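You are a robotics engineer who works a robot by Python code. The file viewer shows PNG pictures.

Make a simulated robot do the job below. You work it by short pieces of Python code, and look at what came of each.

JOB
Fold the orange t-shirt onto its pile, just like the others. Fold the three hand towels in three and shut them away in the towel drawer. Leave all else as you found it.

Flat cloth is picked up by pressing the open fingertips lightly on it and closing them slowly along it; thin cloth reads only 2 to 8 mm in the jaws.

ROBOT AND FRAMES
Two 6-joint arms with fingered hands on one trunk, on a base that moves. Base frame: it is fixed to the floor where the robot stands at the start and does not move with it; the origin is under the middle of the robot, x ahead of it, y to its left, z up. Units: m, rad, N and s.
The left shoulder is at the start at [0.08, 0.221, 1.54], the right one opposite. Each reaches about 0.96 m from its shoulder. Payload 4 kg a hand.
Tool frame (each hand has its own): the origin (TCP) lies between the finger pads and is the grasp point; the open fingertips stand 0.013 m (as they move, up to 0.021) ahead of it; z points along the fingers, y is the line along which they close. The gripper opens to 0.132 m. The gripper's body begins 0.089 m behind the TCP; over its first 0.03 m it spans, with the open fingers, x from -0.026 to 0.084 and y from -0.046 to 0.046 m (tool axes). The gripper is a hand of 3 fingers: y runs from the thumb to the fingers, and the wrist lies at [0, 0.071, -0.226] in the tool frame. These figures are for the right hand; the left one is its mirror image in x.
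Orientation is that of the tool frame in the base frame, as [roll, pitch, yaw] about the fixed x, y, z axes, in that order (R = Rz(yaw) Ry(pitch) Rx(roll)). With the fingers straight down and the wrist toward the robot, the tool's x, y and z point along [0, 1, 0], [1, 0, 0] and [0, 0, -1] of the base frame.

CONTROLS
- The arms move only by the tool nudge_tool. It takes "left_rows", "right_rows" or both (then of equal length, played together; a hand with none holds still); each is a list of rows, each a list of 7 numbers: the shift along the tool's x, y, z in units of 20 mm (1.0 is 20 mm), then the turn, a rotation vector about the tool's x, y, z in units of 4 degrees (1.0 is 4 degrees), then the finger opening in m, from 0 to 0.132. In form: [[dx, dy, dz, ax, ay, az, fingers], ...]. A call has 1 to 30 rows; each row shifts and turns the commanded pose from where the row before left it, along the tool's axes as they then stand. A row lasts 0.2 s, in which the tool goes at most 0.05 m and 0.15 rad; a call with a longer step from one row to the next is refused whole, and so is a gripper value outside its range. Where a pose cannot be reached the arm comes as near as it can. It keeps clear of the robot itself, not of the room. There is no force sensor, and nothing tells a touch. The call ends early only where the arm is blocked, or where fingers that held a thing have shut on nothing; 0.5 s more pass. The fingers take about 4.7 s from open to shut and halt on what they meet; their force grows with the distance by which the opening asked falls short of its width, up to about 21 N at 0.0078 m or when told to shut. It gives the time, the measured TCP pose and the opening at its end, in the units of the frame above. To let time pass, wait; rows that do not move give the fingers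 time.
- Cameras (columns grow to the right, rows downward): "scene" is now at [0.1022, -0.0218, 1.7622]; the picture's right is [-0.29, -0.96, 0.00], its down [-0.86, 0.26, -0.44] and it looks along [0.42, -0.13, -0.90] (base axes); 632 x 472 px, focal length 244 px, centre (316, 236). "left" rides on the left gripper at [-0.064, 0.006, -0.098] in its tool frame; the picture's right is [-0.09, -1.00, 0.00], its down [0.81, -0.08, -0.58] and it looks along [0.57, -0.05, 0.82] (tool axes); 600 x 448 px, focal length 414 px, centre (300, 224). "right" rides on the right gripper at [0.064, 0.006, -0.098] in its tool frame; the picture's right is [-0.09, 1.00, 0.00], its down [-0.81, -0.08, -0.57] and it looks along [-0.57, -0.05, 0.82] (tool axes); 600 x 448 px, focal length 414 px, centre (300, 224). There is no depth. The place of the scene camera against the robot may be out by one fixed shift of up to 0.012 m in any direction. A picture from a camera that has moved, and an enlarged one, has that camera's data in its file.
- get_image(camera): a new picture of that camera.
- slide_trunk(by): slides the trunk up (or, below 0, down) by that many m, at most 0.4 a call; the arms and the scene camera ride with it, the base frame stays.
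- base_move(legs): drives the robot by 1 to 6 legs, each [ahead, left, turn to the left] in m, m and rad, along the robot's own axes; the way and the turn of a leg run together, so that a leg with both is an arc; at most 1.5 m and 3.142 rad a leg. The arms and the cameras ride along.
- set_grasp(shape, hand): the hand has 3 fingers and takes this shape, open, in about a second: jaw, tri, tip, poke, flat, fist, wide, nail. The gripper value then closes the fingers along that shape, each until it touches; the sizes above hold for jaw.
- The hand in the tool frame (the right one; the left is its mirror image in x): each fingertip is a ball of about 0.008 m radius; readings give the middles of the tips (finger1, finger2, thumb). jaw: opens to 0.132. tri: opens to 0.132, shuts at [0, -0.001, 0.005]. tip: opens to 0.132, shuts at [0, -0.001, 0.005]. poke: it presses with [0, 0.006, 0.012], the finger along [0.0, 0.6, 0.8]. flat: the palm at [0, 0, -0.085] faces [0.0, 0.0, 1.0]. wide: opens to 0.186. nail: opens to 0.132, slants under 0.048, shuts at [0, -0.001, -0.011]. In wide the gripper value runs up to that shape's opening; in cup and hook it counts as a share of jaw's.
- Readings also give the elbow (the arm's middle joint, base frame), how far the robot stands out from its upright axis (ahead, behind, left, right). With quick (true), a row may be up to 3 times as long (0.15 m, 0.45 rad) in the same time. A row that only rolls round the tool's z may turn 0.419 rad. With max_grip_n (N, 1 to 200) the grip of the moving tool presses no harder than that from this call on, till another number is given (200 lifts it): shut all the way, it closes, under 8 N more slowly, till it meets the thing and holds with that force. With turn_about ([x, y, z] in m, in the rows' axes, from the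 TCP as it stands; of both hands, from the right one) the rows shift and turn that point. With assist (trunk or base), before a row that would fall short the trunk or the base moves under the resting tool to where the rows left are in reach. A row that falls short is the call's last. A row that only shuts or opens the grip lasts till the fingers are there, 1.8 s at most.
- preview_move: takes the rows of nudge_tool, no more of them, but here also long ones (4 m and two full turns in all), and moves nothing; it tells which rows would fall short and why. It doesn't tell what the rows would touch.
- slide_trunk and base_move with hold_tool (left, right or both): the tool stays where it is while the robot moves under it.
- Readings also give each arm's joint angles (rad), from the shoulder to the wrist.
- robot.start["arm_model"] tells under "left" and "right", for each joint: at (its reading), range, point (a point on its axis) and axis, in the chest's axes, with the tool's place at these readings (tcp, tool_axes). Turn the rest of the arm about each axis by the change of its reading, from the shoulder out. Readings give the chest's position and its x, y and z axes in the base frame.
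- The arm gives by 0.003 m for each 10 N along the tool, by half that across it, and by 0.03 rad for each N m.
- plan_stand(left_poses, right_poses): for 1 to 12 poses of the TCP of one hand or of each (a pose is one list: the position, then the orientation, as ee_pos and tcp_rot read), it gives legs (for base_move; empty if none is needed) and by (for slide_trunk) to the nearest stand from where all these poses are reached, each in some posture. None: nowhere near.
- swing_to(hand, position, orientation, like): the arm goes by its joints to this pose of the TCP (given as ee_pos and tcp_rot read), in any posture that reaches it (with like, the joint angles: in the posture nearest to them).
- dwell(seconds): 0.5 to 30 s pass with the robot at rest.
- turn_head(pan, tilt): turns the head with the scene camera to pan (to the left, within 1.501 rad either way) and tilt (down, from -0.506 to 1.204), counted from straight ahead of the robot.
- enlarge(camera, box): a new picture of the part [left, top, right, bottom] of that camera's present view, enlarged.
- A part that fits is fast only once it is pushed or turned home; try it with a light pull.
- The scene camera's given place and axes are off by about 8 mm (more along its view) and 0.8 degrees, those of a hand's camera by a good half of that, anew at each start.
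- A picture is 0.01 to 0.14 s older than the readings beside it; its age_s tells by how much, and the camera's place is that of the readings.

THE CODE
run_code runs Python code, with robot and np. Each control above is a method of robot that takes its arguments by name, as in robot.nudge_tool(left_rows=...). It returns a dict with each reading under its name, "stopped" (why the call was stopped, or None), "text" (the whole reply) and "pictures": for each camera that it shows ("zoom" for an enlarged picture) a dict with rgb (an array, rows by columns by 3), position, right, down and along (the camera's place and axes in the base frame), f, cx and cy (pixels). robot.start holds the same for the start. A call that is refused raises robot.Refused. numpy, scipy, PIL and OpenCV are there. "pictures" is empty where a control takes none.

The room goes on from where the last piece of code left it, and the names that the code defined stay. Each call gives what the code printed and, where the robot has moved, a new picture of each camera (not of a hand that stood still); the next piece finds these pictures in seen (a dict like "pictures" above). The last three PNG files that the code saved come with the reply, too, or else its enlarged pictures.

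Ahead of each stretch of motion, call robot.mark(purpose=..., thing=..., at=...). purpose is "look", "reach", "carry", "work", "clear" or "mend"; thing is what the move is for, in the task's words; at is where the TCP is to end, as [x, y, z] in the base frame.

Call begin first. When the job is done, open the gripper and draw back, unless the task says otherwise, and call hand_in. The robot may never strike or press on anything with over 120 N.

Request:
begin()

```text
The code runs in /workdir/runs/start0.
time_s: 0.0
left_ee_pos: [0.339, 0.0213, 0.7825]
left_tcp_rot: [-3.14, 0.0, 1.571]
left_gripper_width: 0.132
left_shape: jaw
left_fingertips: [[-0.0119, 0.0739, 0.0048], [0.0114, 0.0739, 0.0055], [0.0005, -0.0756, 0.0035]]
left_joint angles: [-0.545, 0.115, 0.0, 1.07, 0.349, -1.794, 0.515]
left_elbow: [0.149, 0.179, 1.172]
right_ee_pos: [0.4048, -0.2779, 0.8105]
right_tcp_rot: [-3.14, 0.0, 1.571]
right_gripper_width: 0.132
right_shape: jaw
right_fingertips: [[0.0122, 0.0743, 0.0045], [-0.0122, 0.0742, 0.0048], [0.0003, -0.0745, 0.0045]]
right_joint angles: [0.143, 0.117, 0.0, 1.161, -0.099, -1.969, -0.148]
right_elbow: [0.161, -0.232, 1.172]
trunk travel left (down, up): [-0.793, 0.047]
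robot x, y, heading: [-0.0022, -0.0005, 0.002]
stands out: [0.54, 0.29, 0.32, 0.32]
chest position: [0.0029, -0.0009, 1.5403]
chest axes: [[1.0, 0.0, -0.0019], [0.0, 1.0, 0.0006], [0.0019, -0.0006, 1.0]]
head pan, tilt: [-0.293, 1.115]
at 0 s; pictures: scene, right, left
```

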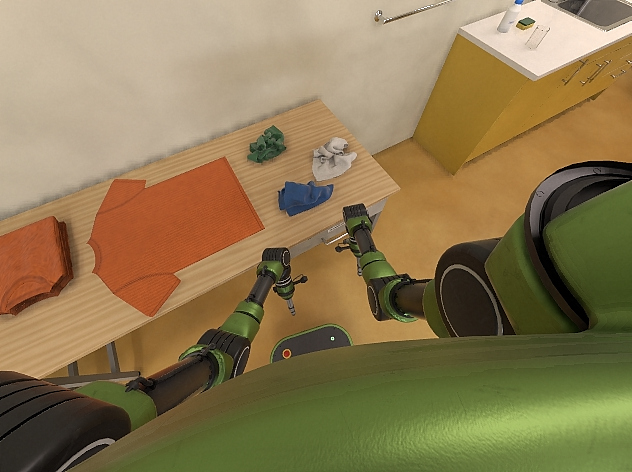

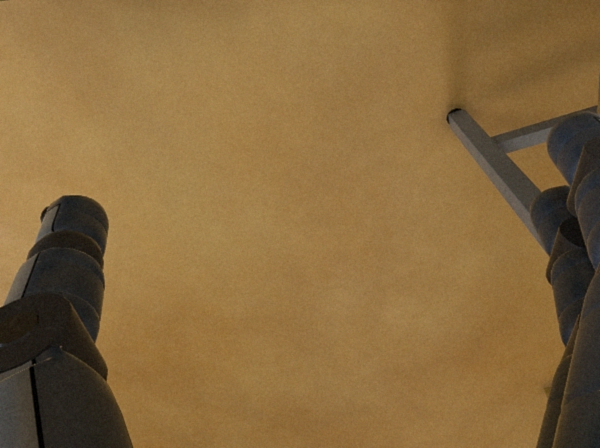

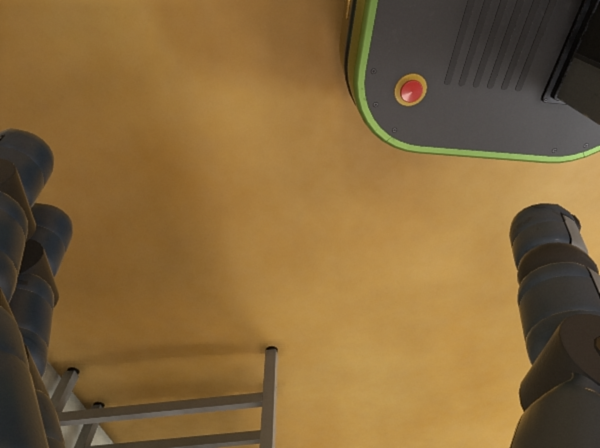

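```python
import pprint
s=robot.start
print(s.keys())
for k,v in s['pictures'].items():
    print(k,{a:b for a,b in v.items() if a!='rgb'})
pprint.pprint(s['arm_model'])
from PIL import Image
r=robot.enlarge(camera='scene',box=[0,130,280,340]); Image.fromarray(r['pictures']['zoom']['rgb']).save('a.png')
r=robot.enlarge(camera='scene',box=[220,90,420,260]); Image.fromarray(r['pictures']['zoom']['rgb']).save('b.png')
r=robot.enlarge(camera='scene',box=[0,200,120,330]); Image.fromarray(r['pictures']['zoom']['rgb']).save('c.png')
print(r['text'])
```

```text
dict_keys(['stopped', 'text', 'time_s', 'left_ee_pos', 'left_tcp_rot', 'left_gripper_width', 'left_shape', 'left_fingertips', 'left_joint angles', 'left_elbow', 'right_ee_pos', 'right_tcp_rot', 'right_gripper_width', 'right_shape', 'right_fingertips', 'right_joint angles', 'right_elbow', 'trunk travel left (down, up)', 'robot x, y, heading', 'stands out', 'chest position', 'chest axes', 'head pan, tilt', 'pictures', 'arm_model'])
scene {'position': array([ 0.1022, -0.0218,  1.7622]), 'right': array([-0.2894, -0.9572,  0.    ]), 'down': array([-0.8604,  0.2601, -0.4382]), 'along': array([ 0.4194, -0.1268, -0.8989]), 'f': 244.5, 'cx': 316.0, 'cy': 236.0, 'age_s': 0.041}
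right {'position': array([ 0.4107, -0.2147,  0.9087]), 'right': array([ 0.9958, -0.0918, -0.001 ]), 'down': array([-0.0746, -0.8156,  0.5737]), 'along': array([-0.0535, -0.5712, -0.8191]), 'f': 414.0, 'cx': 300.0, 'cy': 224.0, 'age_s': 0.043}
left {'position': array([ 0.3461, -0.0436,  0.8806]), 'right': array([-0.9957, -0.0928,  0.0013]), 'down': array([-0.0751,  0.8134,  0.5768]), 'along': array([-0.0545,  0.5742, -0.8169]), 'f': 414.0, 'cx': 300.0, 'cy': 224.0, 'age_s': 0.044}
{'left': {'at': [-0.54542, 0.11606, 0.0, 1.07041, 0.34854, -1.7949, 0.51505],
          'axis': [[-0.0019, 0.0006, 1.0],
                   [-0.5187, -0.8549, -0.0005],
                   [0.0, 0.0, 0.0],
                   [-0.5187, -0.8549, -0.0005],
                   [-0.7932, 0.4811, 0.3732],
                   [-0.3787, -0.8698, 0.3164],
                   [0.6412, 0.0, 0.7673]],
          'point': [[0.0769, 0.2218, 0.1038],
                    [0.0771, 0.2217, 0.0002],
                    [0.0885, 0.2149, -0.1116],
                    [0.1472, 0.1794, -0.3678],
                    [0.2219, 0.1341, -0.4438],
                    [0.4064, 0.0222, -0.5306],
                    [0.3615, 0.0222, -0.5843]],
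          'range': [[-1.8675, 1.8675],
                    [-1.15192, 2.16421],
                    [0.0, 0.0],
                    [0.03491, 2.56563],
                    [-2.86234, 2.86234],
                    [-2.00713, 2.00713],
                    [-3.00197, 3.00197]],
          'slides': [False, False, False, False, False, False, False],
          'tcp': [0.3361, 0.0221, -0.7564],
          'tool_axes': [[0.0008, 1.0, -0.0006],
                        [1.0, -0.0008, 0.002],
                        [0.002, -0.0006, -1.0]]},
 'right': {'at': [0.14277, 0.11694, 0.0, 1.16064, -0.09931, -1.96838, -0.148],
           'axis': [[0.0019, -0.0006, -1.0],
                    [-0.1422, -0.9898, 0.0003],
                    [0.0, 0.0, 0.0],
                    [-0.1422, -0.9898, 0.0003],
                    [0.9481, -0.1363, -0.2872],
                    [-0.1133, -0.989, 0.0952],
                    [-0.6409, -0.0004, -0.7676]],
           'point': [[0.0769, -0.2199, 0.104],
                     [0.0771, -0.22, 0.0004],
                     [0.0903, -0.2219, -0.1113],
                     [0.1584, -0.2318, -0.3674],
                     [0.2514, -0.2451, -0.4352],
                     [0.4719, -0.2768, -0.502],
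                     [0.427, -0.2769, -0.5557]],
           'range': [[-1.8675, 1.8675],
                     [-1.15192, 2.16421],
                     [0.0, 0.0],
                     [0.03491, 2.56563],
                     [-2.86234, 2.86234],
                     [-2.00713, 2.00713],
                     [-3.00197, 3.00197]],
           'slides': [False, False, False, False, False, False, False],
           'tcp': [0.4018, -0.277, -0.7278],
           'tool_axes': [[0.0001, 1.0, -0.0006],
                         [1.0, -0.0001, 0.0025],
                         [0.0025, -0.0006, -1.0]]}}
3.63 times; it has an f, cx and cy of its own
at 0 s; pictures: a.png, b.png, c.png
```

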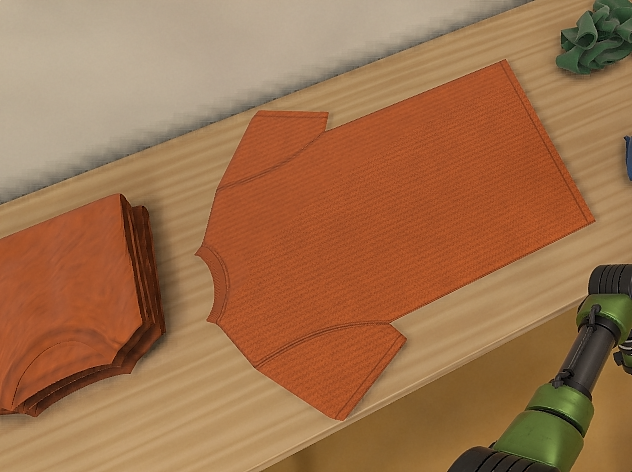

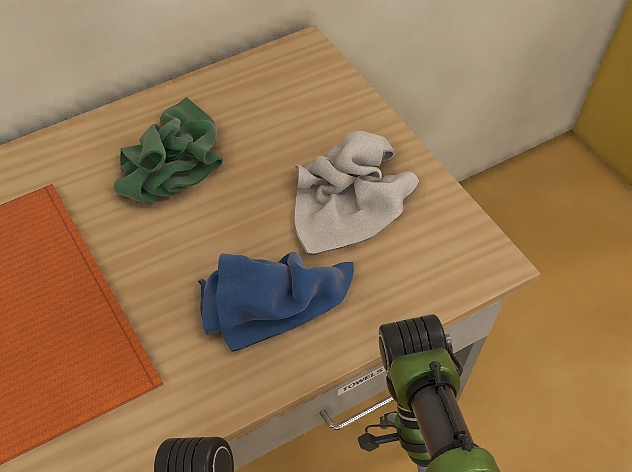

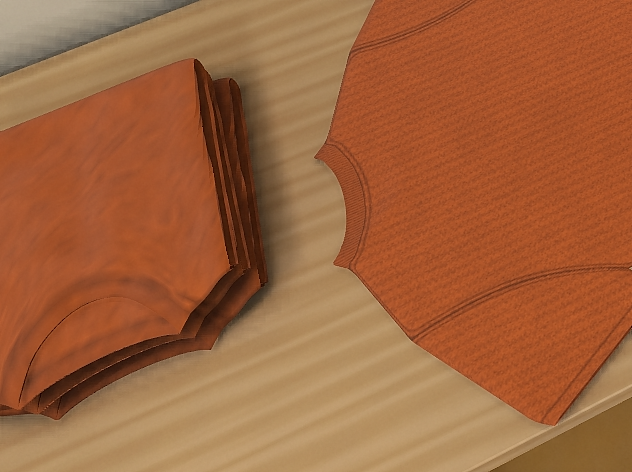

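```python
robot.mark(purpose='look',thing='pile of t-shirts',at=[0.339,0.021,0.783])
P0=robot.start['pictures']['scene']
r=robot.turn_head(pan=0.55,tilt=0.95)
print(r['text'])
P1=robot.get_image(camera='scene')['pictures']['scene']
print({a:b for a,b in P1.items() if a!='rgb'})
```

```text
time_s: 1.6
left_ee_pos: [0.3389, 0.0211, 0.783]
left_tcp_rot: [-3.138, -0.002, 1.571]
left_gripper_width: 0.132
left_shape: jaw
left_fingertips: [[-0.0119, 0.0739, 0.0048], [0.0114, 0.0739, 0.0055], [0.0005, -0.0756, 0.0035]]
left_joint angles: [-0.546, 0.117, 0.0, 1.072, 0.349, -1.798, 0.517]
left_elbow: [0.149, 0.179, 1.172]
right_ee_pos: [0.4047, -0.278, 0.8108]
right_tcp_rot: [-3.14, -0.002, 1.571]
right_gripper_width: 0.132
right_shape: jaw
right_fingertips: [[0.0122, 0.0743, 0.0045], [-0.0122, 0.0742, 0.0048], [0.0003, -0.0745, 0.0045]]
right_joint angles: [0.143, 0.117, 0.0, 1.161, -0.099, -1.97, -0.148]
right_elbow: [0.161, -0.232, 1.172]
trunk travel left (down, up): [-0.793, 0.047]
robot x, y, heading: [-0.0022, -0.0005, 0.002]
stands out: [0.54, 0.29, 0.32, 0.32]
chest position: [0.0029, -0.0009, 1.5403]
chest axes: [[1.0, 0.0, -0.0019], [0.0, 1.0, 0.0006], [0.0019, -0.0006, 1.0]]
head pan, tilt: [0.55, 0.949]
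{'position': array([0.1066, 0.0438, 1.7753]), 'right': array([ 0.5218, -0.8531, -0.0015]), 'down': array([-0.6949, -0.424 , -0.5807]), 'along': array([ 0.4948,  0.304 , -0.8141]), 'f': 244.5, 'cx': 316.0, 'cy': 236.0, 'age_s': 0.029}
at 2 s; pictures: scene
```

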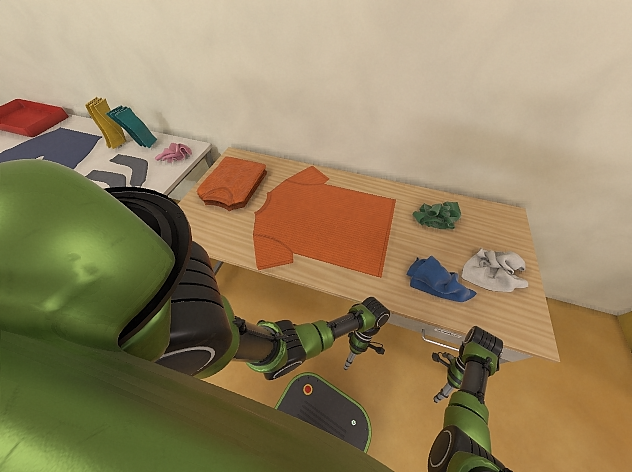

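```python
def zoom(box,name,cam='scene'):
    r=robot.enlarge(camera=cam,box=box); z=r['pictures']['zoom']; Image.fromarray(z['rgb']).save(name); return z
Z1=zoom([180,135,290,220],'a.png')
Z2=zoom([230,150,410,290],'b.png')
Z3=zoom([380,190,580,370],'c.png')
for z in (Z1,Z2,Z3): print(z['rgb'].shape,{a:b for a,b in z.items() if a!='rgb'})
```

```text
(472, 632, 3) {'position': array([0.1066, 0.0438, 1.7753]), 'right': array([ 0.5218, -0.8531, -0.0015]), 'down': array([-0.6949, -0.424 , -0.5807]), 'along': array([ 0.4948,  0.304 , -0.8141]), 'f': 1357.7, 'cx': 765.8, 'cy': 560.8, 'age_s': 0.029}
(472, 632, 3) {'position': array([0.1066, 0.0438, 1.7753]), 'right': array([ 0.5218, -0.8531, -0.0015]), 'down': array([-0.6949, -0.424 , -0.5807]), 'along': array([ 0.4948,  0.304 , -0.8141]), 'f': 824.3, 'cx': 302.5, 'cy': 289.9, 'age_s': 0.029}
(472, 632, 3) {'position': array([0.1066, 0.0438, 1.7753]), 'right': array([ 0.5218, -0.8531, -0.0015]), 'down': array([-0.6949, -0.424 , -0.5807]), 'along': array([ 0.4948,  0.304 , -0.8141]), 'f': 641.1, 'cx': -114.0, 'cy': 120.6, 'age_s': 0.029}
at 2 s; pictures: a.png, b.png, c.png
```

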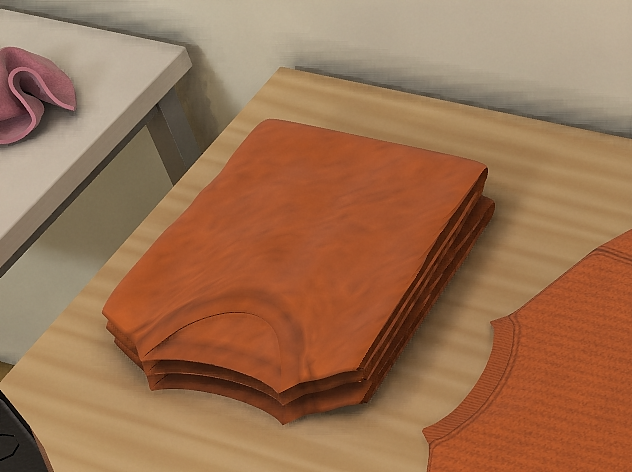

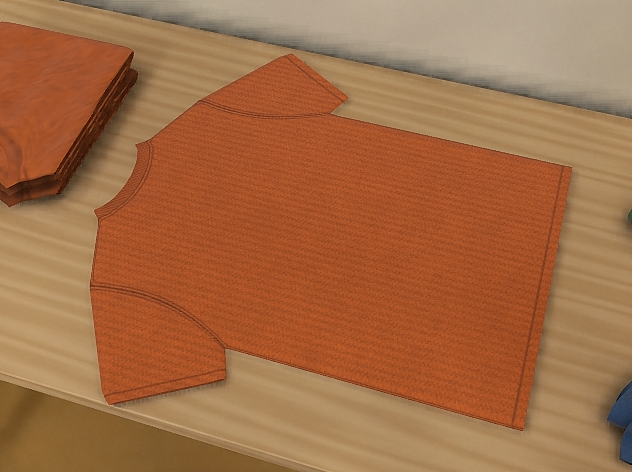

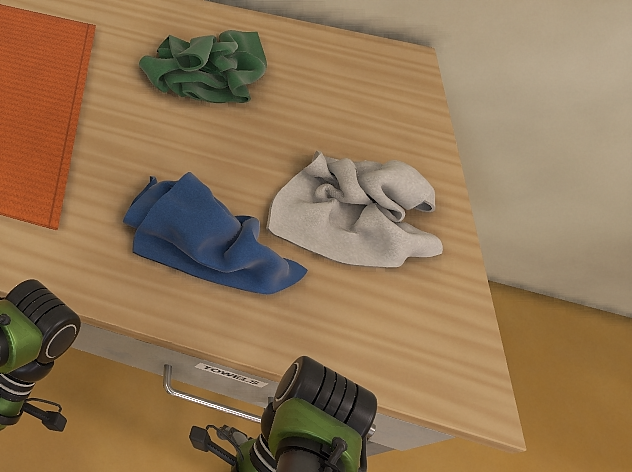

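```python
def ray(P,u,v):
    d=np.array(P['along'])+np.array(P['right'])*(u-P['cx'])/P['f']+np.array(P['down'])*(v-P['cy'])/P['f']
    return np.array(P['position']),d/np.linalg.norm(d)
def onz(P,u,v,z):
    o,d=ray(P,u,v); return o+d*(z-o[2])/d[2]
def tri(*obs):
    A=np.zeros((3,3));b=np.zeros(3)
    for P,u,v in obs:
        o,d=ray(P,u,v);M=np.eye(3)-np.outer(d,d);A+=M;b+=M@o
    p=np.linalg.solve(A,b)
    res=[np.linalg.norm(np.cross(p-ray(P,u,v)[0],ray(P,u,v)[1])) for P,u,v in obs]
    return p,np.round(res,4)
def proj(P,p):
    q=np.array(p)-P['position']; z=q@P['along']
    return np.array([P['cx']+P['f']*(q@P['right'])/z,P['cy']+P['f']*(q@P['down'])/z])
np.set_printoptions(precision=4,suppress=True,linewidth=150)
def z0(box,u,v):
    l,t,r_,b=box; k=min(632/(r_-l),472/(b-t)); return ((l+r_)/2+(u-316)/k,(t+b)/2+(v-236)/k)
A=[0,130,280,340];B=[220,90,420,260]
pairs={'hemfar':(z0(A,506,59),(Z2,572,167)),'hemnear':(z0(A,595,220),(Z2,524,430)),'slnear':(z0(A,342,421),(Z2,108,404)),'slfar':(z0(A,259,111),(Z2,292,54)),
'cornFR':(z0(B,540,273),(Z3,526,451)),'cornBR':(z0(B,314,26),(Z3,435,48))}
for k,(a,b) in pairs.items(): print(k,tri((P0,*a),b))
for z in (0.75,0.8,0.85):
    print(z,[onz(Z3,526,451,z),onz(Z3,435,48,z),onz(Z1,280,67,z),onz(Z2,572,167,z),onz(Z2,524,430,z)])
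Z4=zoom([0,80,220,230],'a.png')
```

```text
hemfar (array([1.0979, 0.1581, 0.8339]), array([0.0022, 0.0022]))
hemnear (array([0.6199, 0.0466, 0.866 ]), array([0.0013, 0.0013]))
slnear (array([0.3926, 0.5099, 0.842 ]), array([0.0015, 0.0015]))
slfar (array([1.0776, 0.6614, 0.8571]), array([0.0019, 0.0019]))
cornFR (array([ 0.6711, -0.6152,  0.8151]), array([0.0017, 0.0017]))
cornBR (array([ 1.3516, -0.4186,  0.8556]), array([0.0041, 0.0041]))
0.75 [array([ 0.7113, -0.6608,  0.75  ]), array([ 1.5022, -0.4739,  0.75  ]), array([1.0612, 1.3433, 0.75  ]), array([1.1896, 0.1682, 0.75  ]), array([0.687 , 0.0468, 0.75  ])]
0.8 [array([ 0.6819, -0.6264,  0.8   ]), array([ 1.4341, -0.4487,  0.8   ]), array([1.0147, 1.2799, 0.8   ]), array([1.1368, 0.1621, 0.8   ]), array([0.6587, 0.0467, 0.8   ])]
0.85 [array([ 0.6524, -0.5921,  0.85  ]), array([ 1.366 , -0.4234,  0.85  ]), array([0.9681, 1.2166, 0.85  ]), array([1.084, 0.156, 0.85 ]), array([0.6304, 0.0465, 0.85  ])]
at 2 s; pictures: a.png
```

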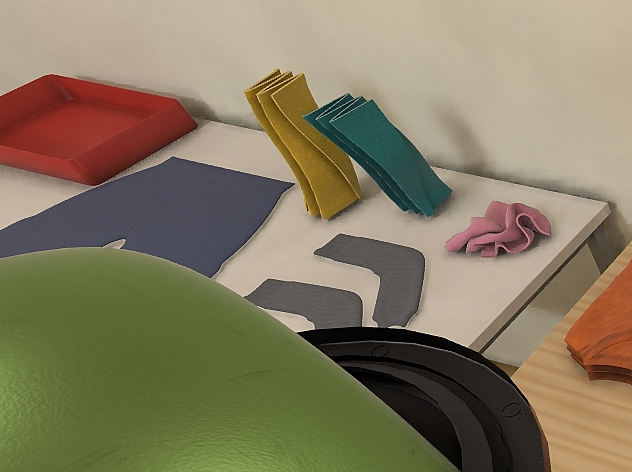

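```python
import cv2
TH=np.radians(13.6)
def Rz(a): return np.array([[np.cos(a),-np.sin(a),0],[np.sin(a),np.cos(a),0],[0,0,1]])
def T2B(p): return Rz(TH)@np.array(p,float)
def B2T(p): return Rz(-TH)@np.array(p,float)
def ortho(P,z,xr,yr,res=0.002,name=None,grid=0.1):
    xs=np.arange(xr[1],xr[0],-res); ys=np.arange(yr[1],yr[0],-res)
    X,Y=np.meshgrid(xs,ys,indexing='ij')
    pts=np.stack([X,Y,np.full_like(X,z)],-1)@Rz(TH).T-P['position']
    d=pts@P['along']; u=P['cx']+P['f']*(pts@P['right'])/d; v=P['cy']+P['f']*(pts@P['down'])/d
    u[d<=0]=-1
    im=cv2.remap(np.ascontiguousarray(P['rgb']),(u-0.5).astype(np.float32),(v-0.5).astype(np.float32),cv2.INTER_CUBIC)
    if grid:
        ov=im.copy()
        for x in np.arange(np.ceil(xr[0]/grid)*grid,xr[1],grid):
            r_=int(round((xr[1]-x)/res)); cv2.line(ov,(0,r_),(im.shape[1],r_),(255,255,255),1); cv2.putText(im,'%.2f'%x,(2,r_-2),0,0.4,(0,0,0),1);cv2.putText(ov,'%.2f'%x,(2,r_-2),0,0.4,(0,0,0),1)
        for y in np.arange(np.ceil(yr[0]/grid)*grid,yr[1],grid):
            c=int(round((yr[1]-y)/res)); cv2.line(ov,(c,0),(c,im.shape[0]),(255,255,255),1); cv2.putText(im,'%.2f'%y,(c+2,12),0,0.4,(0,0,0),1);cv2.putText(ov,'%.2f'%y,(c+2,12),0,0.4,(0,0,0),1)
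        im=cv2.addWeighted(im,0.7,ov,0.3,0)
    if name: Image.fromarray(im).save(name)
    return im
_=ortho(P1,0.85,(0.4,1.35),(-0.85,1.05),0.0016,'a.png')
_=ortho(Z2,0.85,(0.4,1.35),(-0.2,0.8),0.0012,'b.png')
_=ortho(Z1,0.89,(0.6,1.3),(0.5,1.05),0.001,'c.png')
```

```text
at 2 s; pictures: a.png, b.png, c.png
```

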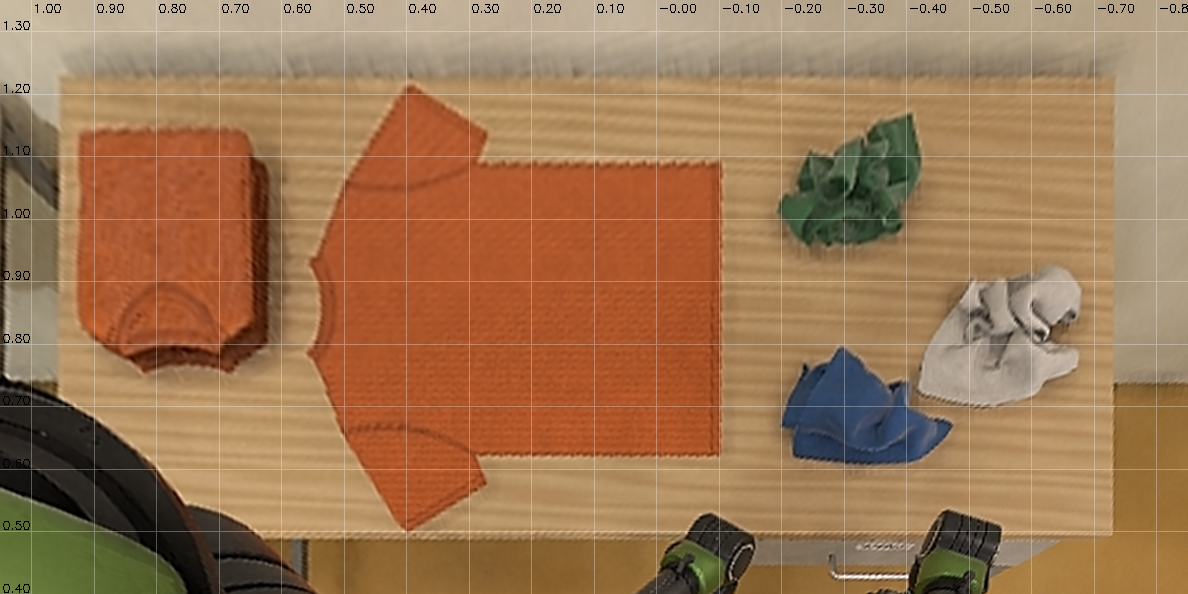

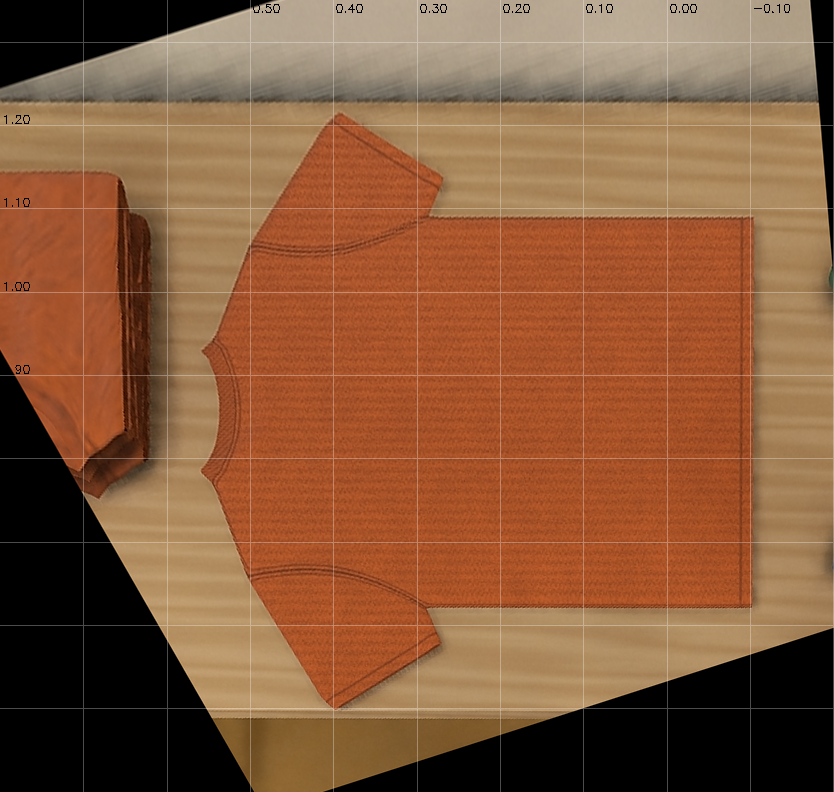

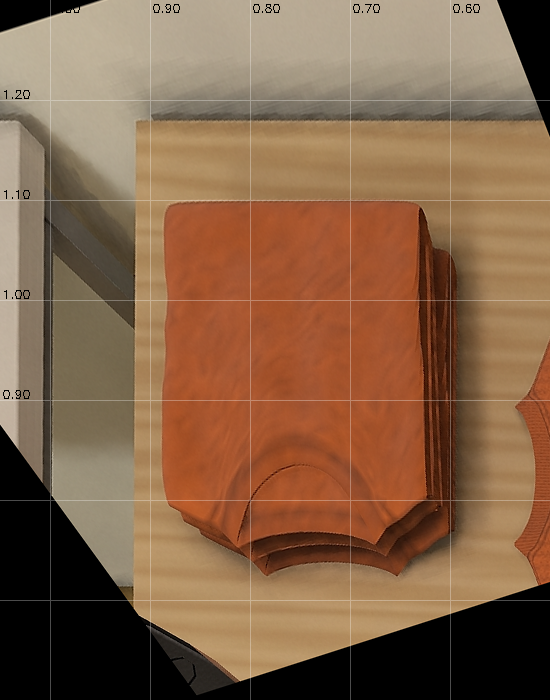

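```python
from scipy.spatial.transform import Rotation as Rot
from scipy.optimize import least_squares
AM=robot.start['arm_model']
IDX=[0,1,3,4,5,6]
def rodr(a,t):
    K=np.array([[0,-a[2],a[1]],[a[2],0,-a[0]],[-a[1],a[0],0]]); return np.eye(3)+np.sin(t)*K+(1-np.cos(t))*K@K
MOD={}
for h in AM:
    m=AM[h]; ax=[np.array(m['axis'][i])/np.linalg.norm(m['axis'][i]) for i in IDX]
    U,_,Vt=np.linalg.svd(np.array(m['tool_axes']).T)
    MOD[h]=dict(ax=ax,pt=[np.array(m['point'][i]) for i in IDX],at=np.array(m['at'])[IDX],rg=np.array(m['range'])[IDX],tcp=np.array(m['tcp']),R=U@Vt)
def fk(h,q,full=False):
    m=MOD[h];R=np.eye(3);t=np.zeros(3);pts=[];axs=[]
    for a,p,d in zip(m['ax'],m['pt'],np.array(q)-m['at']):
        pts.append(R@p+t);axs.append(R@a)
        Ri=rodr(a,d); t=t+R@(p-Ri@p); R=R@Ri
    if full: return R@m['tcp']+t,R@m['R'],pts,axs
    return R@m['tcp']+t,R@m['R']
def ik(h,p,R,q0,iters=60):
    q=np.array(q0,float);m=MOD[h]
    for _ in range(iters):
        pp,RR,pts,axs=fk(h,q,True)
        e=np.r_[p-pp,0.3*Rot.from_matrix(R@RR.T).as_rotvec()]
        if np.linalg.norm(e)<2e-5: break
        J=np.array([np.r_[np.cross(a,pp-x),0.3*a] for a,x in zip(axs,pts)]).T
        dq=np.linalg.solve(J.T@J+1e-4*np.eye(6),J.T@e); n=np.abs(dq).max()
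        if n>0.4:dq*=0.4/n
        q=np.clip(q+dq,m['rg'][:,0],m['rg'][:,1])
    return q,np.linalg.norm(e)
def ik_all(h,p,R):
    out=[]
    for a in (-2.2,-0.8,0.8,2.2):
        for b in (-1,1):
            for c in (-2,0,2):
                q,e=ik(h,p,R,[0,0.5,1.0,a,b,c])
                if e<1e-3 and not any(np.abs(q-o).max()<0.05 for o in out): out.append(q)
    return out
def Rdown(psi,tilt=0,tdir=0):
    # tool y points along heading psi (deg); then the fingers lean by tilt (deg) toward heading tdir
    a=np.radians(psi); y=np.array([np.cos(a),np.sin(a),0]); z=np.array([0,0,-1.]); R=np.c_[np.cross(y,z),y,z]
    b=np.radians(tdir); return rodr(np.array([np.sin(b),-np.cos(b),0]),np.radians(tilt))@R
for h in MOD:
    pts=MOD[h]['pt']; print(h,np.linalg.norm(pts[2]-pts[1]),np.linalg.norm(pts[4]-pts[2]),np.linalg.norm(MOD[h]['tcp']-pts[4]))
print(Rdown(0,20,0)[:,2])
for psi in range(-180,180,30):
    print(psi,[np.round(q,2) for q in ik_all('right',np.array([0.65,-0.25,-0.5]),Rdown(psi))])
```

```text
left 0.3769977453513482 0.3440934756719458 0.23649046492406411
right 0.37686306531683367 0.3441284789144891 0.23643115276968052
[ 0.342   0.     -0.9397]
-180 []
-150 [array([ 0.13,  0.39,  1.46, -2.72,  1.29, -0.65]), array([ 0.13,  0.39,  1.46,  0.42, -1.29,  2.49])]
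-120 [array([ 0.17,  0.47,  1.33,  0.65, -1.53,  1.99]), array([ 0.17,  0.47,  1.33, -2.49,  1.53, -1.15])]
-90 [array([ 0.17,  0.58,  1.15,  0.71, -1.81,  1.54]), array([ 0.17,  0.58,  1.15, -2.43,  1.81, -1.6 ])]
-60 []
-30 []
0 []
30 []
60 [array([-0.05,  0.68,  0.98, -0.64, -2.  , -1.17]), array([-0.05,  0.68,  0.98,  2.51,  2.  ,  1.97])]
90 [array([-0.07,  0.56,  1.19, -0.71, -1.75, -1.63]), array([-0.07,  0.56,  1.19,  2.43,  1.75,  1.51])]
120 [array([-0.06,  0.45,  1.37, -0.61, -1.48, -2.08]), array([-0.06,  0.45,  1.37,  2.53,  1.48,  1.06])]
150 [array([-0.01,  0.37,  1.48, -0.35, -1.25, -2.6 ]), array([-0.01,  0.37,  1.48,  2.79,  1.25,  0.54])]
at 2 s; pictures: none, as the robot has not moved
```

```python
from scipy.spatial.transform import Slerp
ST=dict(r)
ST=robot.dwell.__self__ and None
LAST={'r':None}
def keep(r):
    LAST['r']=r
    if r.get('stopped'): print('STOPPED:',r['stopped'])
    return r
ZT=0.85
def chestT(r=None):
    r=r or LAST['r']; U,_,Vt=np.linalg.svd(np.array(r['chest axes']).T)
    return B2T(r['chest position']),Rz(-TH)@U@Vt
def poseT(h,r=None):
    r=r or LAST['r']; return B2T(r[h+'_ee_pos']),Rz(-TH)@Rot.from_euler('xyz',r[h+'_tcp_rot']).as_matrix()
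def joints(h,r=None):
    r=r or LAST['r']; return np.array(r[h+'_joint angles'])[IDX]
def baseT(r=None):
    r=r or LAST['r']; x,y,a=r['robot x, y, heading']; p=B2T([x,y,0]); return np.array([p[0],p[1],np.degrees(a-TH)])
def stand(x,y,a,z): return np.array([x,y,z])+Rz(np.radians(a))@np.array([0.005,0,0]),Rz(np.radians(a))
def ikT(h,p,R,q0,ch=None):
    c,C=ch or chestT(); return ik(h,C.T@(np.array(p)-c),C.T@R,q0)
def ikallT(h,p,R,ch=None):
    c,C=ch or chestT(); return ik_all(h,C.T@(np.array(p)-c),C.T@R)
def fkT(h,q,ch=None,full=False):
    c,C=ch or chestT(); o=fk(h,q,full)
    if full: return c+C@o[0],C@o[1],[c+C@x for x in o[2]]
    return c+C@o[0],C@o[1]
def rows_from(p,R,seq):
    rows=[]
    for p2,R2,g in seq:
        d=R.T@(p2-p); w=Rot.from_matrix(R.T@R2).as_rotvec()
        rows.append([*map(float,d/0.02),*map(float,w/np.radians(4)),float(g)]); p,R=p2,R2
    return rows
def ease(n,a=0.25):
    t=(np.arange(n)+0.5)/n; v=np.minimum(1,np.minimum(t,1-t)/a+0.15); s=np.cumsum(v); return s/s[-1]
def margin(h,q): rg=MOD[h]['rg']; return np.minimum(q-rg[:,0],rg[:,1]-q)
# the reading of the last move (head turn) is the current state
cur=dict(robot.start); keep(cur)
ch1=stand(0.2,0.16,0,1.42)
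goal={'left':(np.array([0.54,0.385,0.97]),Rdown(-155)),'right':(np.array([0.65,-0.08,0.97]),Rdown(155))}
QG={}
for h in goal:
    sols=ikallT(h,*goal[h],ch1); print(h,sols); QG[h]=min(sols,key=lambda q:abs(q[3]))
    q0=joints(h)
    for s_ in np.linspace(0,1,8):
        p,R,pts=fkT(h,q0+(QG[h]-q0)*s_,full=True); print('  ',p,R[:,2],pts[4])
for h,pp in (('left',[(0.53,0.385,0.86),(0.73,0.385,1.05),(0.93,0.385,0.88)]),('right',[(0.645,-0.08,0.86),(0.73,-0.08,0.95),(0.82,-0.08,0.88)])):
    q=QG[h]
    for p in pp:
        q,e=ikT(h,p,goal[h][1],q,ch1); print(h,p,q,round(e,4))
print(tri((P0,287,353),(robot.start['pictures']['left'],411,91)))
```

```text
Traceback (most recent call last):
  File "code7", line 3, in <module>
    ST=robot.dwell.__self__ and None
       ^^^^^^^^^^^^^^^^^^^^
AttributeError: 'function' object has no attribute '__self__'. Did you mean: '__call__'?
at 2 s; pictures: none, as the robot has not moved
```

```python
from scipy.spatial.transform import Slerp
LAST={'r':None}
def keep(r):
    LAST['r']=r
    if r.get('stopped'): print('STOPPED:',r['stopped'])
    return r
ZT=0.85
def chestT(r=None):
    r=r or LAST['r']; U,_,Vt=np.linalg.svd(np.array(r['chest axes']).T)
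    return B2T(r['chest position']),Rz(-TH)@U@Vt
def poseT(h,r=None):
    r=r or LAST['r']; return B2T(r[h+'_ee_pos']),Rz(-TH)@Rot.from_euler('xyz',r[h+'_tcp_rot']).as_matrix()
def joints(h,r=None):
    r=r or LAST['r']; return np.array(r[h+'_joint angles'])[IDX]
def baseT(r=None):
    r=r or LAST['r']; x,y,a=r['robot x, y, heading']; p=B2T([x,y,0]); return np.array([p[0],p[1],np.degrees(a-TH)])
def stand(x,y,a,z): return np.array([x,y,z])+Rz(np.radians(a))@np.array([0.005,0,0]),Rz(np.radians(a))
def ikT(h,p,R,q0,ch=None):
    c,C=ch or chestT(); return ik(h,C.T@(np.array(p)-c),C.T@R,q0)
def ikallT(h,p,R,ch=None):
    c,C=ch or chestT(); return ik_all(h,C.T@(np.array(p)-c),C.T@R)
def fkT(h,q,ch=None,full=False):
    c,C=ch or chestT(); o=fk(h,q,full)
    if full: return c+C@o[0],C@o[1],[c+C@x for x in o[2]]
    return c+C@o[0],C@o[1]
def rows_from(p,R,seq):
    rows=[]
    for p2,R2,g in seq:
        d=R.T@(p2-p); w=Rot.from_matrix(R.T@R2).as_rotvec()
        rows.append([*map(float,d/0.02),*map(float,w/np.radians(4)),float(g)]); p,R=p2,R2
    return rows
def ease(n,a=0.25):
    t=(np.arange(n)+0.5)/n; v=np.minimum(1,np.minimum(t,1-t)/a+0.15); s=np.cumsum(v); return s/s[-1]
def margin(h,q): rg=MOD[h]['rg']; return np.minimum(q-rg[:,0],rg[:,1]-q)
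keep(dict(robot.start))
ch1=stand(0.2,0.16,0,1.42)
goal={'left':(np.array([0.54,0.385,0.97]),Rdown(-155)),'right':(np.array([0.65,-0.08,0.97]),Rdown(155))}
QG={}
for h in goal:
    sols=ikallT(h,*goal[h],ch1); print(h,sols); QG[h]=min(sols,key=lambda q:abs(q[3]))
    q0=joints(h)
    for s_ in np.linspace(0,1,8):
        p,R,pts=fkT(h,q0+(QG[h]-q0)*s_,full=True); print('  ',p,R[:,2],pts[4])
for h,pp in (('left',[(0.53,0.385,0.86),(0.73,0.385,1.05),(0.93,0.385,0.88)]),('right',[(0.645,-0.08,0.86),(0.73,-0.08,0.95),(0.82,-0.08,0.88)])):
    q=QG[h]
    for p in pp:
        q,e=ikT(h,p,goal[h][1],q,ch1); print(h,p,q,round(e,4))
print(tri((P0,287,353),(robot.start['pictures']['left'],411,91)))
```

```text
left [array([-0.1361, -0.4327,  2.5062, -0.3579, -1.468 , -2.6449]), array([-0.1362, -0.4328,  2.5062,  2.7837,  1.468 ,  0.4968])]
   [ 0.3327 -0.0578  0.7828] [-0.0006  0.0002 -1.    ] [ 0.4016 -0.0744  1.0084]
   [ 0.3687 -0.0837  0.8121] [ 0.082  -0.3036 -0.9493] [ 0.4089 -0.051   1.0428]
   [ 0.3887 -0.0931  0.8563] [ 0.0764 -0.5215 -0.8498] [ 0.4101 -0.0243  1.0816]
   [ 0.394  -0.0825  0.9044] [ 0.0022 -0.628  -0.7782] [0.4046 0.0049 1.1239]
   [ 0.3905 -0.0517  0.9494] [-0.0896 -0.6184 -0.7807] [0.3921 0.0354 1.1692]
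   [ 0.3851 -0.0023  0.9908] [-0.1398 -0.4995 -0.8549] [0.3724 0.0663 1.2167]
   [0.3821 0.0627 1.0346] [-0.1101 -0.2854 -0.9521] [0.3454 0.0964 1.2658]
   [0.3804 0.1388 1.0898] [-0.0017  0.001  -1.    ] [0.3114 0.1246 1.3156]
right [array([-0.0328, -0.115 ,  2.2523, -0.2953, -1.5   , -2.7491]), array([-0.0323, -0.1152,  2.2525,  2.8467,  1.4997,  0.392 ])]
   [ 0.3268 -0.3645  0.8117] [ 0.0005  0.0002 -1.    ] [ 0.3954 -0.3812  1.0374]
   [ 0.3721 -0.3455  0.8415] [ 0.1787  0.1492 -0.9725] [ 0.4008 -0.3725  1.0747]
   [ 0.4003 -0.3247  0.8803] [ 0.2565  0.2965 -0.9199] [ 0.4012 -0.362   1.1138]
   [ 0.4116 -0.3074  0.9221] [ 0.2406  0.4052 -0.882 ] [ 0.3964 -0.3501  1.1541]
   [ 0.4096 -0.2984  0.963 ] [ 0.1627  0.4415 -0.8824] [ 0.3862 -0.337   1.195 ]
   [ 0.3999 -0.3008  1.0024] [ 0.0691  0.3843 -0.9206] [ 0.3705 -0.3232  1.2359]
   [ 0.3881 -0.3151  1.043 ] [ 0.0045  0.2313 -0.9729] [ 0.3495 -0.3091  1.2762]
   [ 0.3779 -0.339   1.0893] [-0.0017  0.001  -1.    ] [ 0.3232 -0.2951  1.3151]
left (0.53, 0.385, 0.86) [-0.1432 -0.5362  2.2377 -0.4013 -1.1243 -2.4958] 0.0
left (0.73, 0.385, 1.05) [-0.0691  0.2086  2.1432 -0.3202 -1.7127 -2.7878] 0.0
left (0.93, 0.385, 0.88) [-0.0453  0.5914  1.0159 -0.3621 -1.0005 -2.5593] 0.0
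right (0.645, -0.08, 0.86) [-0.0336 -0.2164  2.0115 -0.3208 -1.1737 -2.6422] 0.0
right (0.73, -0.08, 0.95) [-0.026   0.0681  1.9883 -0.2939 -1.4208 -2.7312] 0.0
right (0.82, -0.08, 0.88) [-0.0211  0.2552  1.5357 -0.3137 -1.1659 -2.6533] 0.0
(array([0.1607, 0.1317, 0.2608]), array([0.0033, 0.0033]))
at 2 s; pictures: none, as the robot has not moved
```

```python
def check(seqs,ch=None,q0=None,verbose=True):
    out={};ok=True
    for h,seq in seqs.items():
        q=joints(h) if q0 is None else q0[h]; Q=[];em=0;dm=0
        for p,R,g in seq:
            q2,e=ikT(h,p,R,q,ch); em=max(em,e); dm=max(dm,np.abs(q2-q).max()); q=q2;Q.append(q)
        Q=np.array(Q); mm=np.min([margin(h,q) for q in Q],0); out[h]=Q
        if verbose: print(h,'n',len(seq),'ikerr %.4f'%em,'maxstep %.2f'%dm,'margins',np.round(mm,2),'min|j6| %.2f'%np.abs(Q[:,4]).min())
        if em>0.002: ok=False
    return ok,out
def run(seqs,start=None,**kw):
    rows={h:rows_from(*(start[h] if start and h in start else poseT(h)),seq) for h,seq in seqs.items()}
    n=len(next(iter(rows.values()))); k=int(np.ceil(n/30)); m=int(np.ceil(n/k))
    for i in range(0,n,m):
        r=keep(robot.nudge_tool(**{h+'_rows':v[i:i+m] for h,v in rows.items()},**kw))
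        if r['stopped']: print(r['text']); break
    for h,seq in seqs.items():
        p,R=poseT(h); print(h,'at',p,'err mm',np.round((p-seq[-1][0])*1000,1),'rot %.3f'%Rot.from_matrix(R.T@seq[-1][1]).magnitude(),'w',r[h+'_gripper_width'],'t',r['time_s'])
    return r
def mark(purpose,thing,pT): robot.mark(purpose=purpose,thing=thing,at=[float(x) for x in T2B(pT)])
def drive(x,y,a,**kw):
    b=baseT(); d=Rz(-np.radians(b[2]))@np.array([x-b[0],y-b[1],0]); t=np.radians(a-b[2])
    if abs(t)>1e-4:
        M=np.array([[np.sin(t),-(1-np.cos(t))],[1-np.cos(t),np.sin(t)]])/t; v=np.linalg.solve(M,d[:2])
    else: v=d[:2]
    r=keep(robot.base_move(legs=[[float(v[0]),float(v[1]),float(t)]],**kw)); print('base',baseT(),r['stands out']); return r
def trunk(z,**kw):
    r=keep(robot.slide_trunk(by=float(z-LAST['r']['chest position'][2]),**kw)); print('chest',r['chest position']); return r
goal['left']=(np.array([0.57,0.385,0.97]),Rdown(-155))
QG['left']=ikT('left',*goal['left'],QG['left'],ch1)[0]
seqs={}
for h in goal:
    q0=joints(h); seq=[]; p0,R0=poseT(h); pf,Rf=fkT(h,q0)
    for s_ in ease(26,0.15):
        p,R=fkT(h,q0+(QG[h]-q0)*s_); p=p+(p0-pf)*(1-s_)+np.array([-0.03*np.sin(np.pi*s_) if h=='right' else 0,0,0]); seq.append((p,R,0.132+(0.045-0.132)*s_))
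    seqs[h]=seq
ok,_=check(seqs)
rows={h:rows_from(*poseT(h),seqs[h]) for h in seqs}
print([ (np.linalg.norm(np.array(v)[:,:3],axis=1).max()*0.02,np.linalg.norm(np.array(v)[:,3:6],axis=1).max()*np.radians(4)) for v in rows.values()])
pv=robot.preview_move(left_rows=rows['left'],right_rows=rows['right']); print(pv.keys(),pv['text'])
```

```text
left n 26 ikerr 0.0000 maxstep 0.14 margins [1.33 0.81 0.12 2.52 0.22 0.33] min|j6| 1.49
right n 26 ikerr 0.0000 maxstep 0.12 margins [1.73 1.04 0.31 2.57 0.05 0.25] min|j6| 1.50
[(np.float64(0.02764498406180487), np.float64(0.1405974102655131)), (np.float64(0.015307386801996416), np.float64(0.12601681271290177))]
dict_keys(['stopped', 'text', 'every row is in reach', 'left fingertips at the last pose, as now bent (base frame)', 'right fingertips at the last pose, as now bent (base frame)', 'pictures']) every row is in reach
left fingertips at the last pose, as now bent (base frame): [[0.294, 0.205, 1.085], [0.304, 0.183, 1.085], [0.434, 0.257, 1.086]]
right fingertips at the last pose, as now bent (base frame): [[0.374, -0.22, 1.085], [0.384, -0.198, 1.085], [0.514, -0.272, 1.086]]
at 2 s; pictures: scene
```

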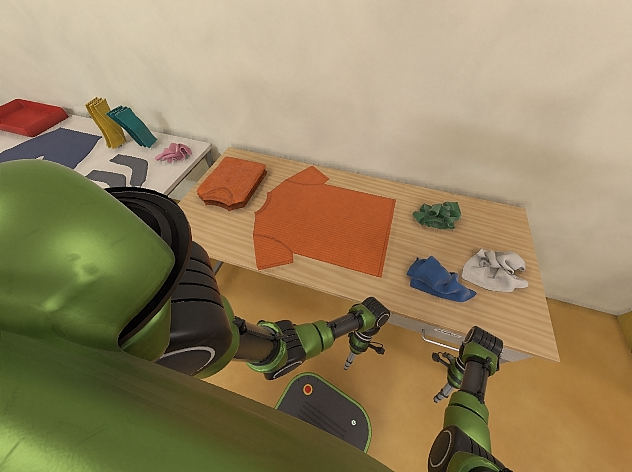

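```python
mark('reach','orange t-shirt',goal['left'][0])
r=run(seqs)
print(r['text'])
if not r['stopped']:
    keep(robot.turn_head(pan=0.0,tilt=1.0))
    drive(0.2,0.16,0)
    P2=robot.get_image(camera='scene')['pictures']['scene']
    Image.fromarray(P2['rgb']).save('a.png')
    print(LAST['r']['text'])
```

```text
left at [0.4089 0.1325 1.0902] err mm [-0.6  0.7  0.5] rot 0.004 w 0.0456 t 8.1
right at [ 0.3774 -0.3381  1.0902] err mm [-0.6  0.9  0.9] rot 0.004 w 0.046 t 8.1
time_s: 8.1
left_ee_pos: [0.3663, 0.2249, 1.0902]
left_tcp_rot: [3.138, 0.005, -1.133]
left_gripper_width: 0.0456
left_shape: jaw
left_fingertips: [[-0.0118, 0.0303, 0.0043], [0.0117, 0.0301, 0.0052], [0.0003, -0.0319, 0.0046]]
left_joint angles: [-0.119, -0.342, 0.0, 2.449, -0.349, -1.496, -2.67]
left_elbow: [-0.009, 0.231, 1.174]
right_ee_pos: [0.4463, -0.2399, 1.0902]
right_tcp_rot: [3.14, -0.004, -2.009]
right_gripper_width: 0.046
right_shape: jaw
right_fingertips: [[0.0124, 0.0306, 0.0045], [-0.0115, 0.0309, 0.0052], [-0.0004, -0.0304, 0.0042]]
right_joint angles: [-0.038, -0.119, 0.0, 2.26, -0.302, -1.504, -2.747]
right_elbow: [0.073, -0.221, 1.164]
left joints allow a turn about the tool's z of: [0.175, -0.873]
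right joints allow a turn about the tool's z of: [0.873, -0.175]
trunk travel left (down, up): [-0.793, 0.047]
robot x, y, heading: [-0.0022, -0.0005, 0.002]
stands out: [0.52, 0.29, 0.31, 0.32]
chest position: [0.0017, 0.0, 1.5403]
chest axes: [[1.0, 0.0, -0.0011], [0.0, 1.0, 0.0], [0.0011, 0.0, 1.0]]
head pan, tilt: [0.55, 0.949]
base [ 0.2051  0.1572 -0.5939] [0.51, 0.29, 0.31, 0.32]
time_s: 12.2
left_ee_pos: [0.4655, 0.501, 1.0908]
left_tcp_rot: [3.14, 0.005, -0.908]
left_gripper_width: 0.0456
left_shape: jaw
left_fingertips: [[-0.0118, 0.0303, 0.0043], [0.0117, 0.0301, 0.0052], [0.0003, -0.0319, 0.0046]]
left_joint angles: [-0.12, -0.342, 0.0, 2.45, -0.351, -1.497, -2.67]
left_elbow: [0.099, 0.424, 1.174]
right_ee_pos: [0.6468, 0.0658, 1.0904]
right_tcp_rot: [3.14, -0.002, -1.784]
right_gripper_width: 0.046
right_shape: jaw
right_fingertips: [[0.0124, 0.0306, 0.0045], [-0.0115, 0.0309, 0.0052], [-0.0004, -0.0304, 0.0042]]
right_joint angles: [-0.038, -0.12, 0.0, 2.264, -0.302, -1.504, -2.747]
right_elbow: [0.28, 0.002, 1.164]
trunk travel left (down, up): [-0.793, 0.047]
robot x, y, heading: [0.1624, 0.201, 0.227]
stands out: [0.51, 0.29, 0.31, 0.32]
chest position: [0.1604, 0.2002, 1.5403]
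chest axes: [[0.9747, 0.2237, -0.0004], [-0.2237, 0.9747, 0.0006], [0.0005, -0.0005, 1.0]]
head pan, tilt: [0.0, 1.0]
at 12 s; pictures: scene, right, left, a.png
```

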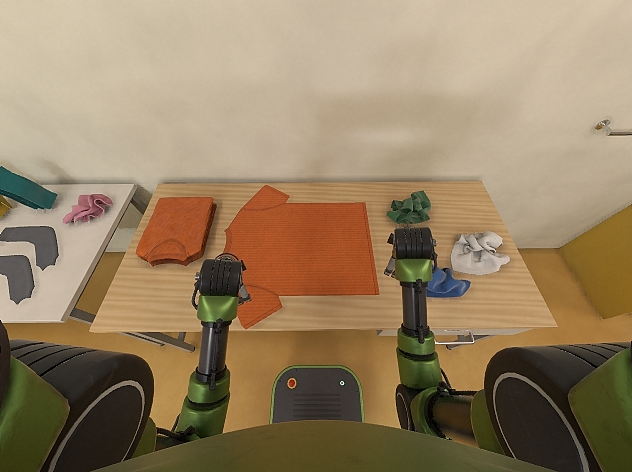

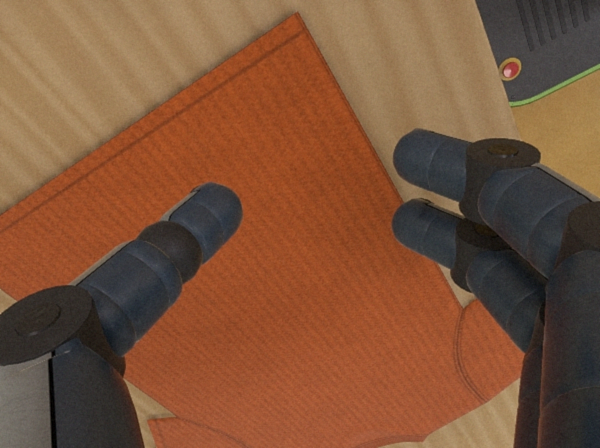

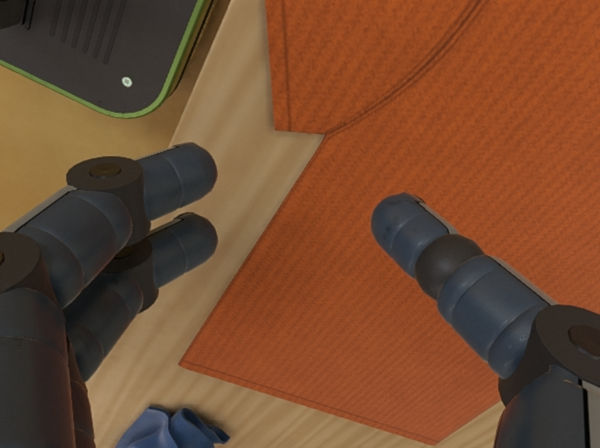

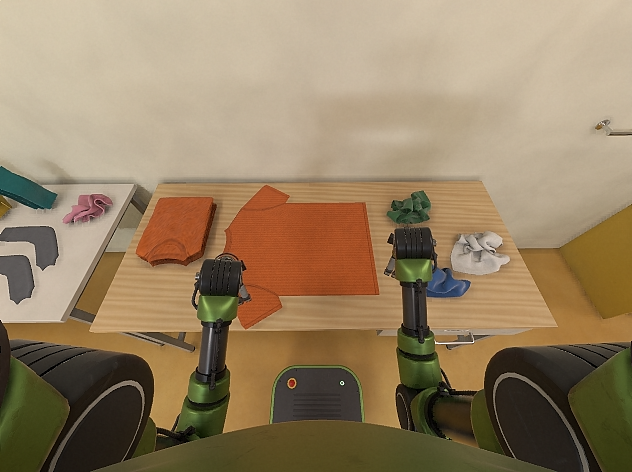

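```python
L2=seen['left'];R2=seen['right']
Z5=zoom([210,170,430,335],'a.png')
def triT(*o):
    p,res=tri(*o); return B2T(p),res
def onT(P,u,v,z=None): return B2T(onz(P,u,v,ZT if z is None else z))
print('hemnear hands',triT((R2,298,13),(L2,179,365)))
print('armpit hands',triT((R2,463,307),(L2,326,134)))
print('hemnear all',triT((R2,298,13),(L2,179,365),(P2,379,294),(Z2,524,430)))
print('hemnear scene',triT((P2,379,294.5),(Z2,524,430),(P0,*z0(A,595,220))))
print('hemfar',triT((L2,436,443),(P2,365,202),(Z2,572,167)))
for z in (0.84,0.85,0.86): print(z,onT(R2,298,13,z),onT(L2,179,365,z),onT(P2,379,294.5,z),onT(L2,326,134,z),onT(R2,463,307,z))
mark('reach','orange t-shirt',goal['left'][0])
trunk(1.42)
```

```text
hemnear hands (array([ 0.6399, -0.0987,  0.8129]), array([0.0008, 0.0008]))
armpit hands (array([0.6365, 0.3077, 0.8102]), array([0.0027, 0.0027]))
hemnear all (array([ 0.6428, -0.1023,  0.814 ]), array([0.005 , 0.0035, 0.0055, 0.0053]))
hemnear scene (array([ 0.651 , -0.1065,  0.7997]), array([0.0007, 0.003 , 0.0025]))
hemfar (array([ 1.1467, -0.1111,  0.7934]), array([0.006 , 0.0037, 0.0024]))
0.84 [ 0.6371 -0.102   0.84  ] [ 0.6334 -0.0605  0.84  ] [ 0.6375 -0.0952  0.84  ] [0.6315 0.3176 0.84  ] [0.632  0.2712 0.84  ]
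0.85 [ 0.6364 -0.1032  0.85  ] [ 0.6307 -0.0464  0.85  ] [ 0.6341 -0.0925  0.85  ] [0.6289 0.3209 0.85  ] [0.6314 0.2593 0.85  ]
0.86 [ 0.6356 -0.1044  0.86  ] [ 0.6281 -0.0323  0.86  ] [ 0.6306 -0.0898  0.86  ] [0.6262 0.3242 0.86  ] [0.6308 0.2475 0.86  ]
chest [0.1615, 0.2012, 1.4204]
at 14 s; pictures: scene, right, left, a.png
```

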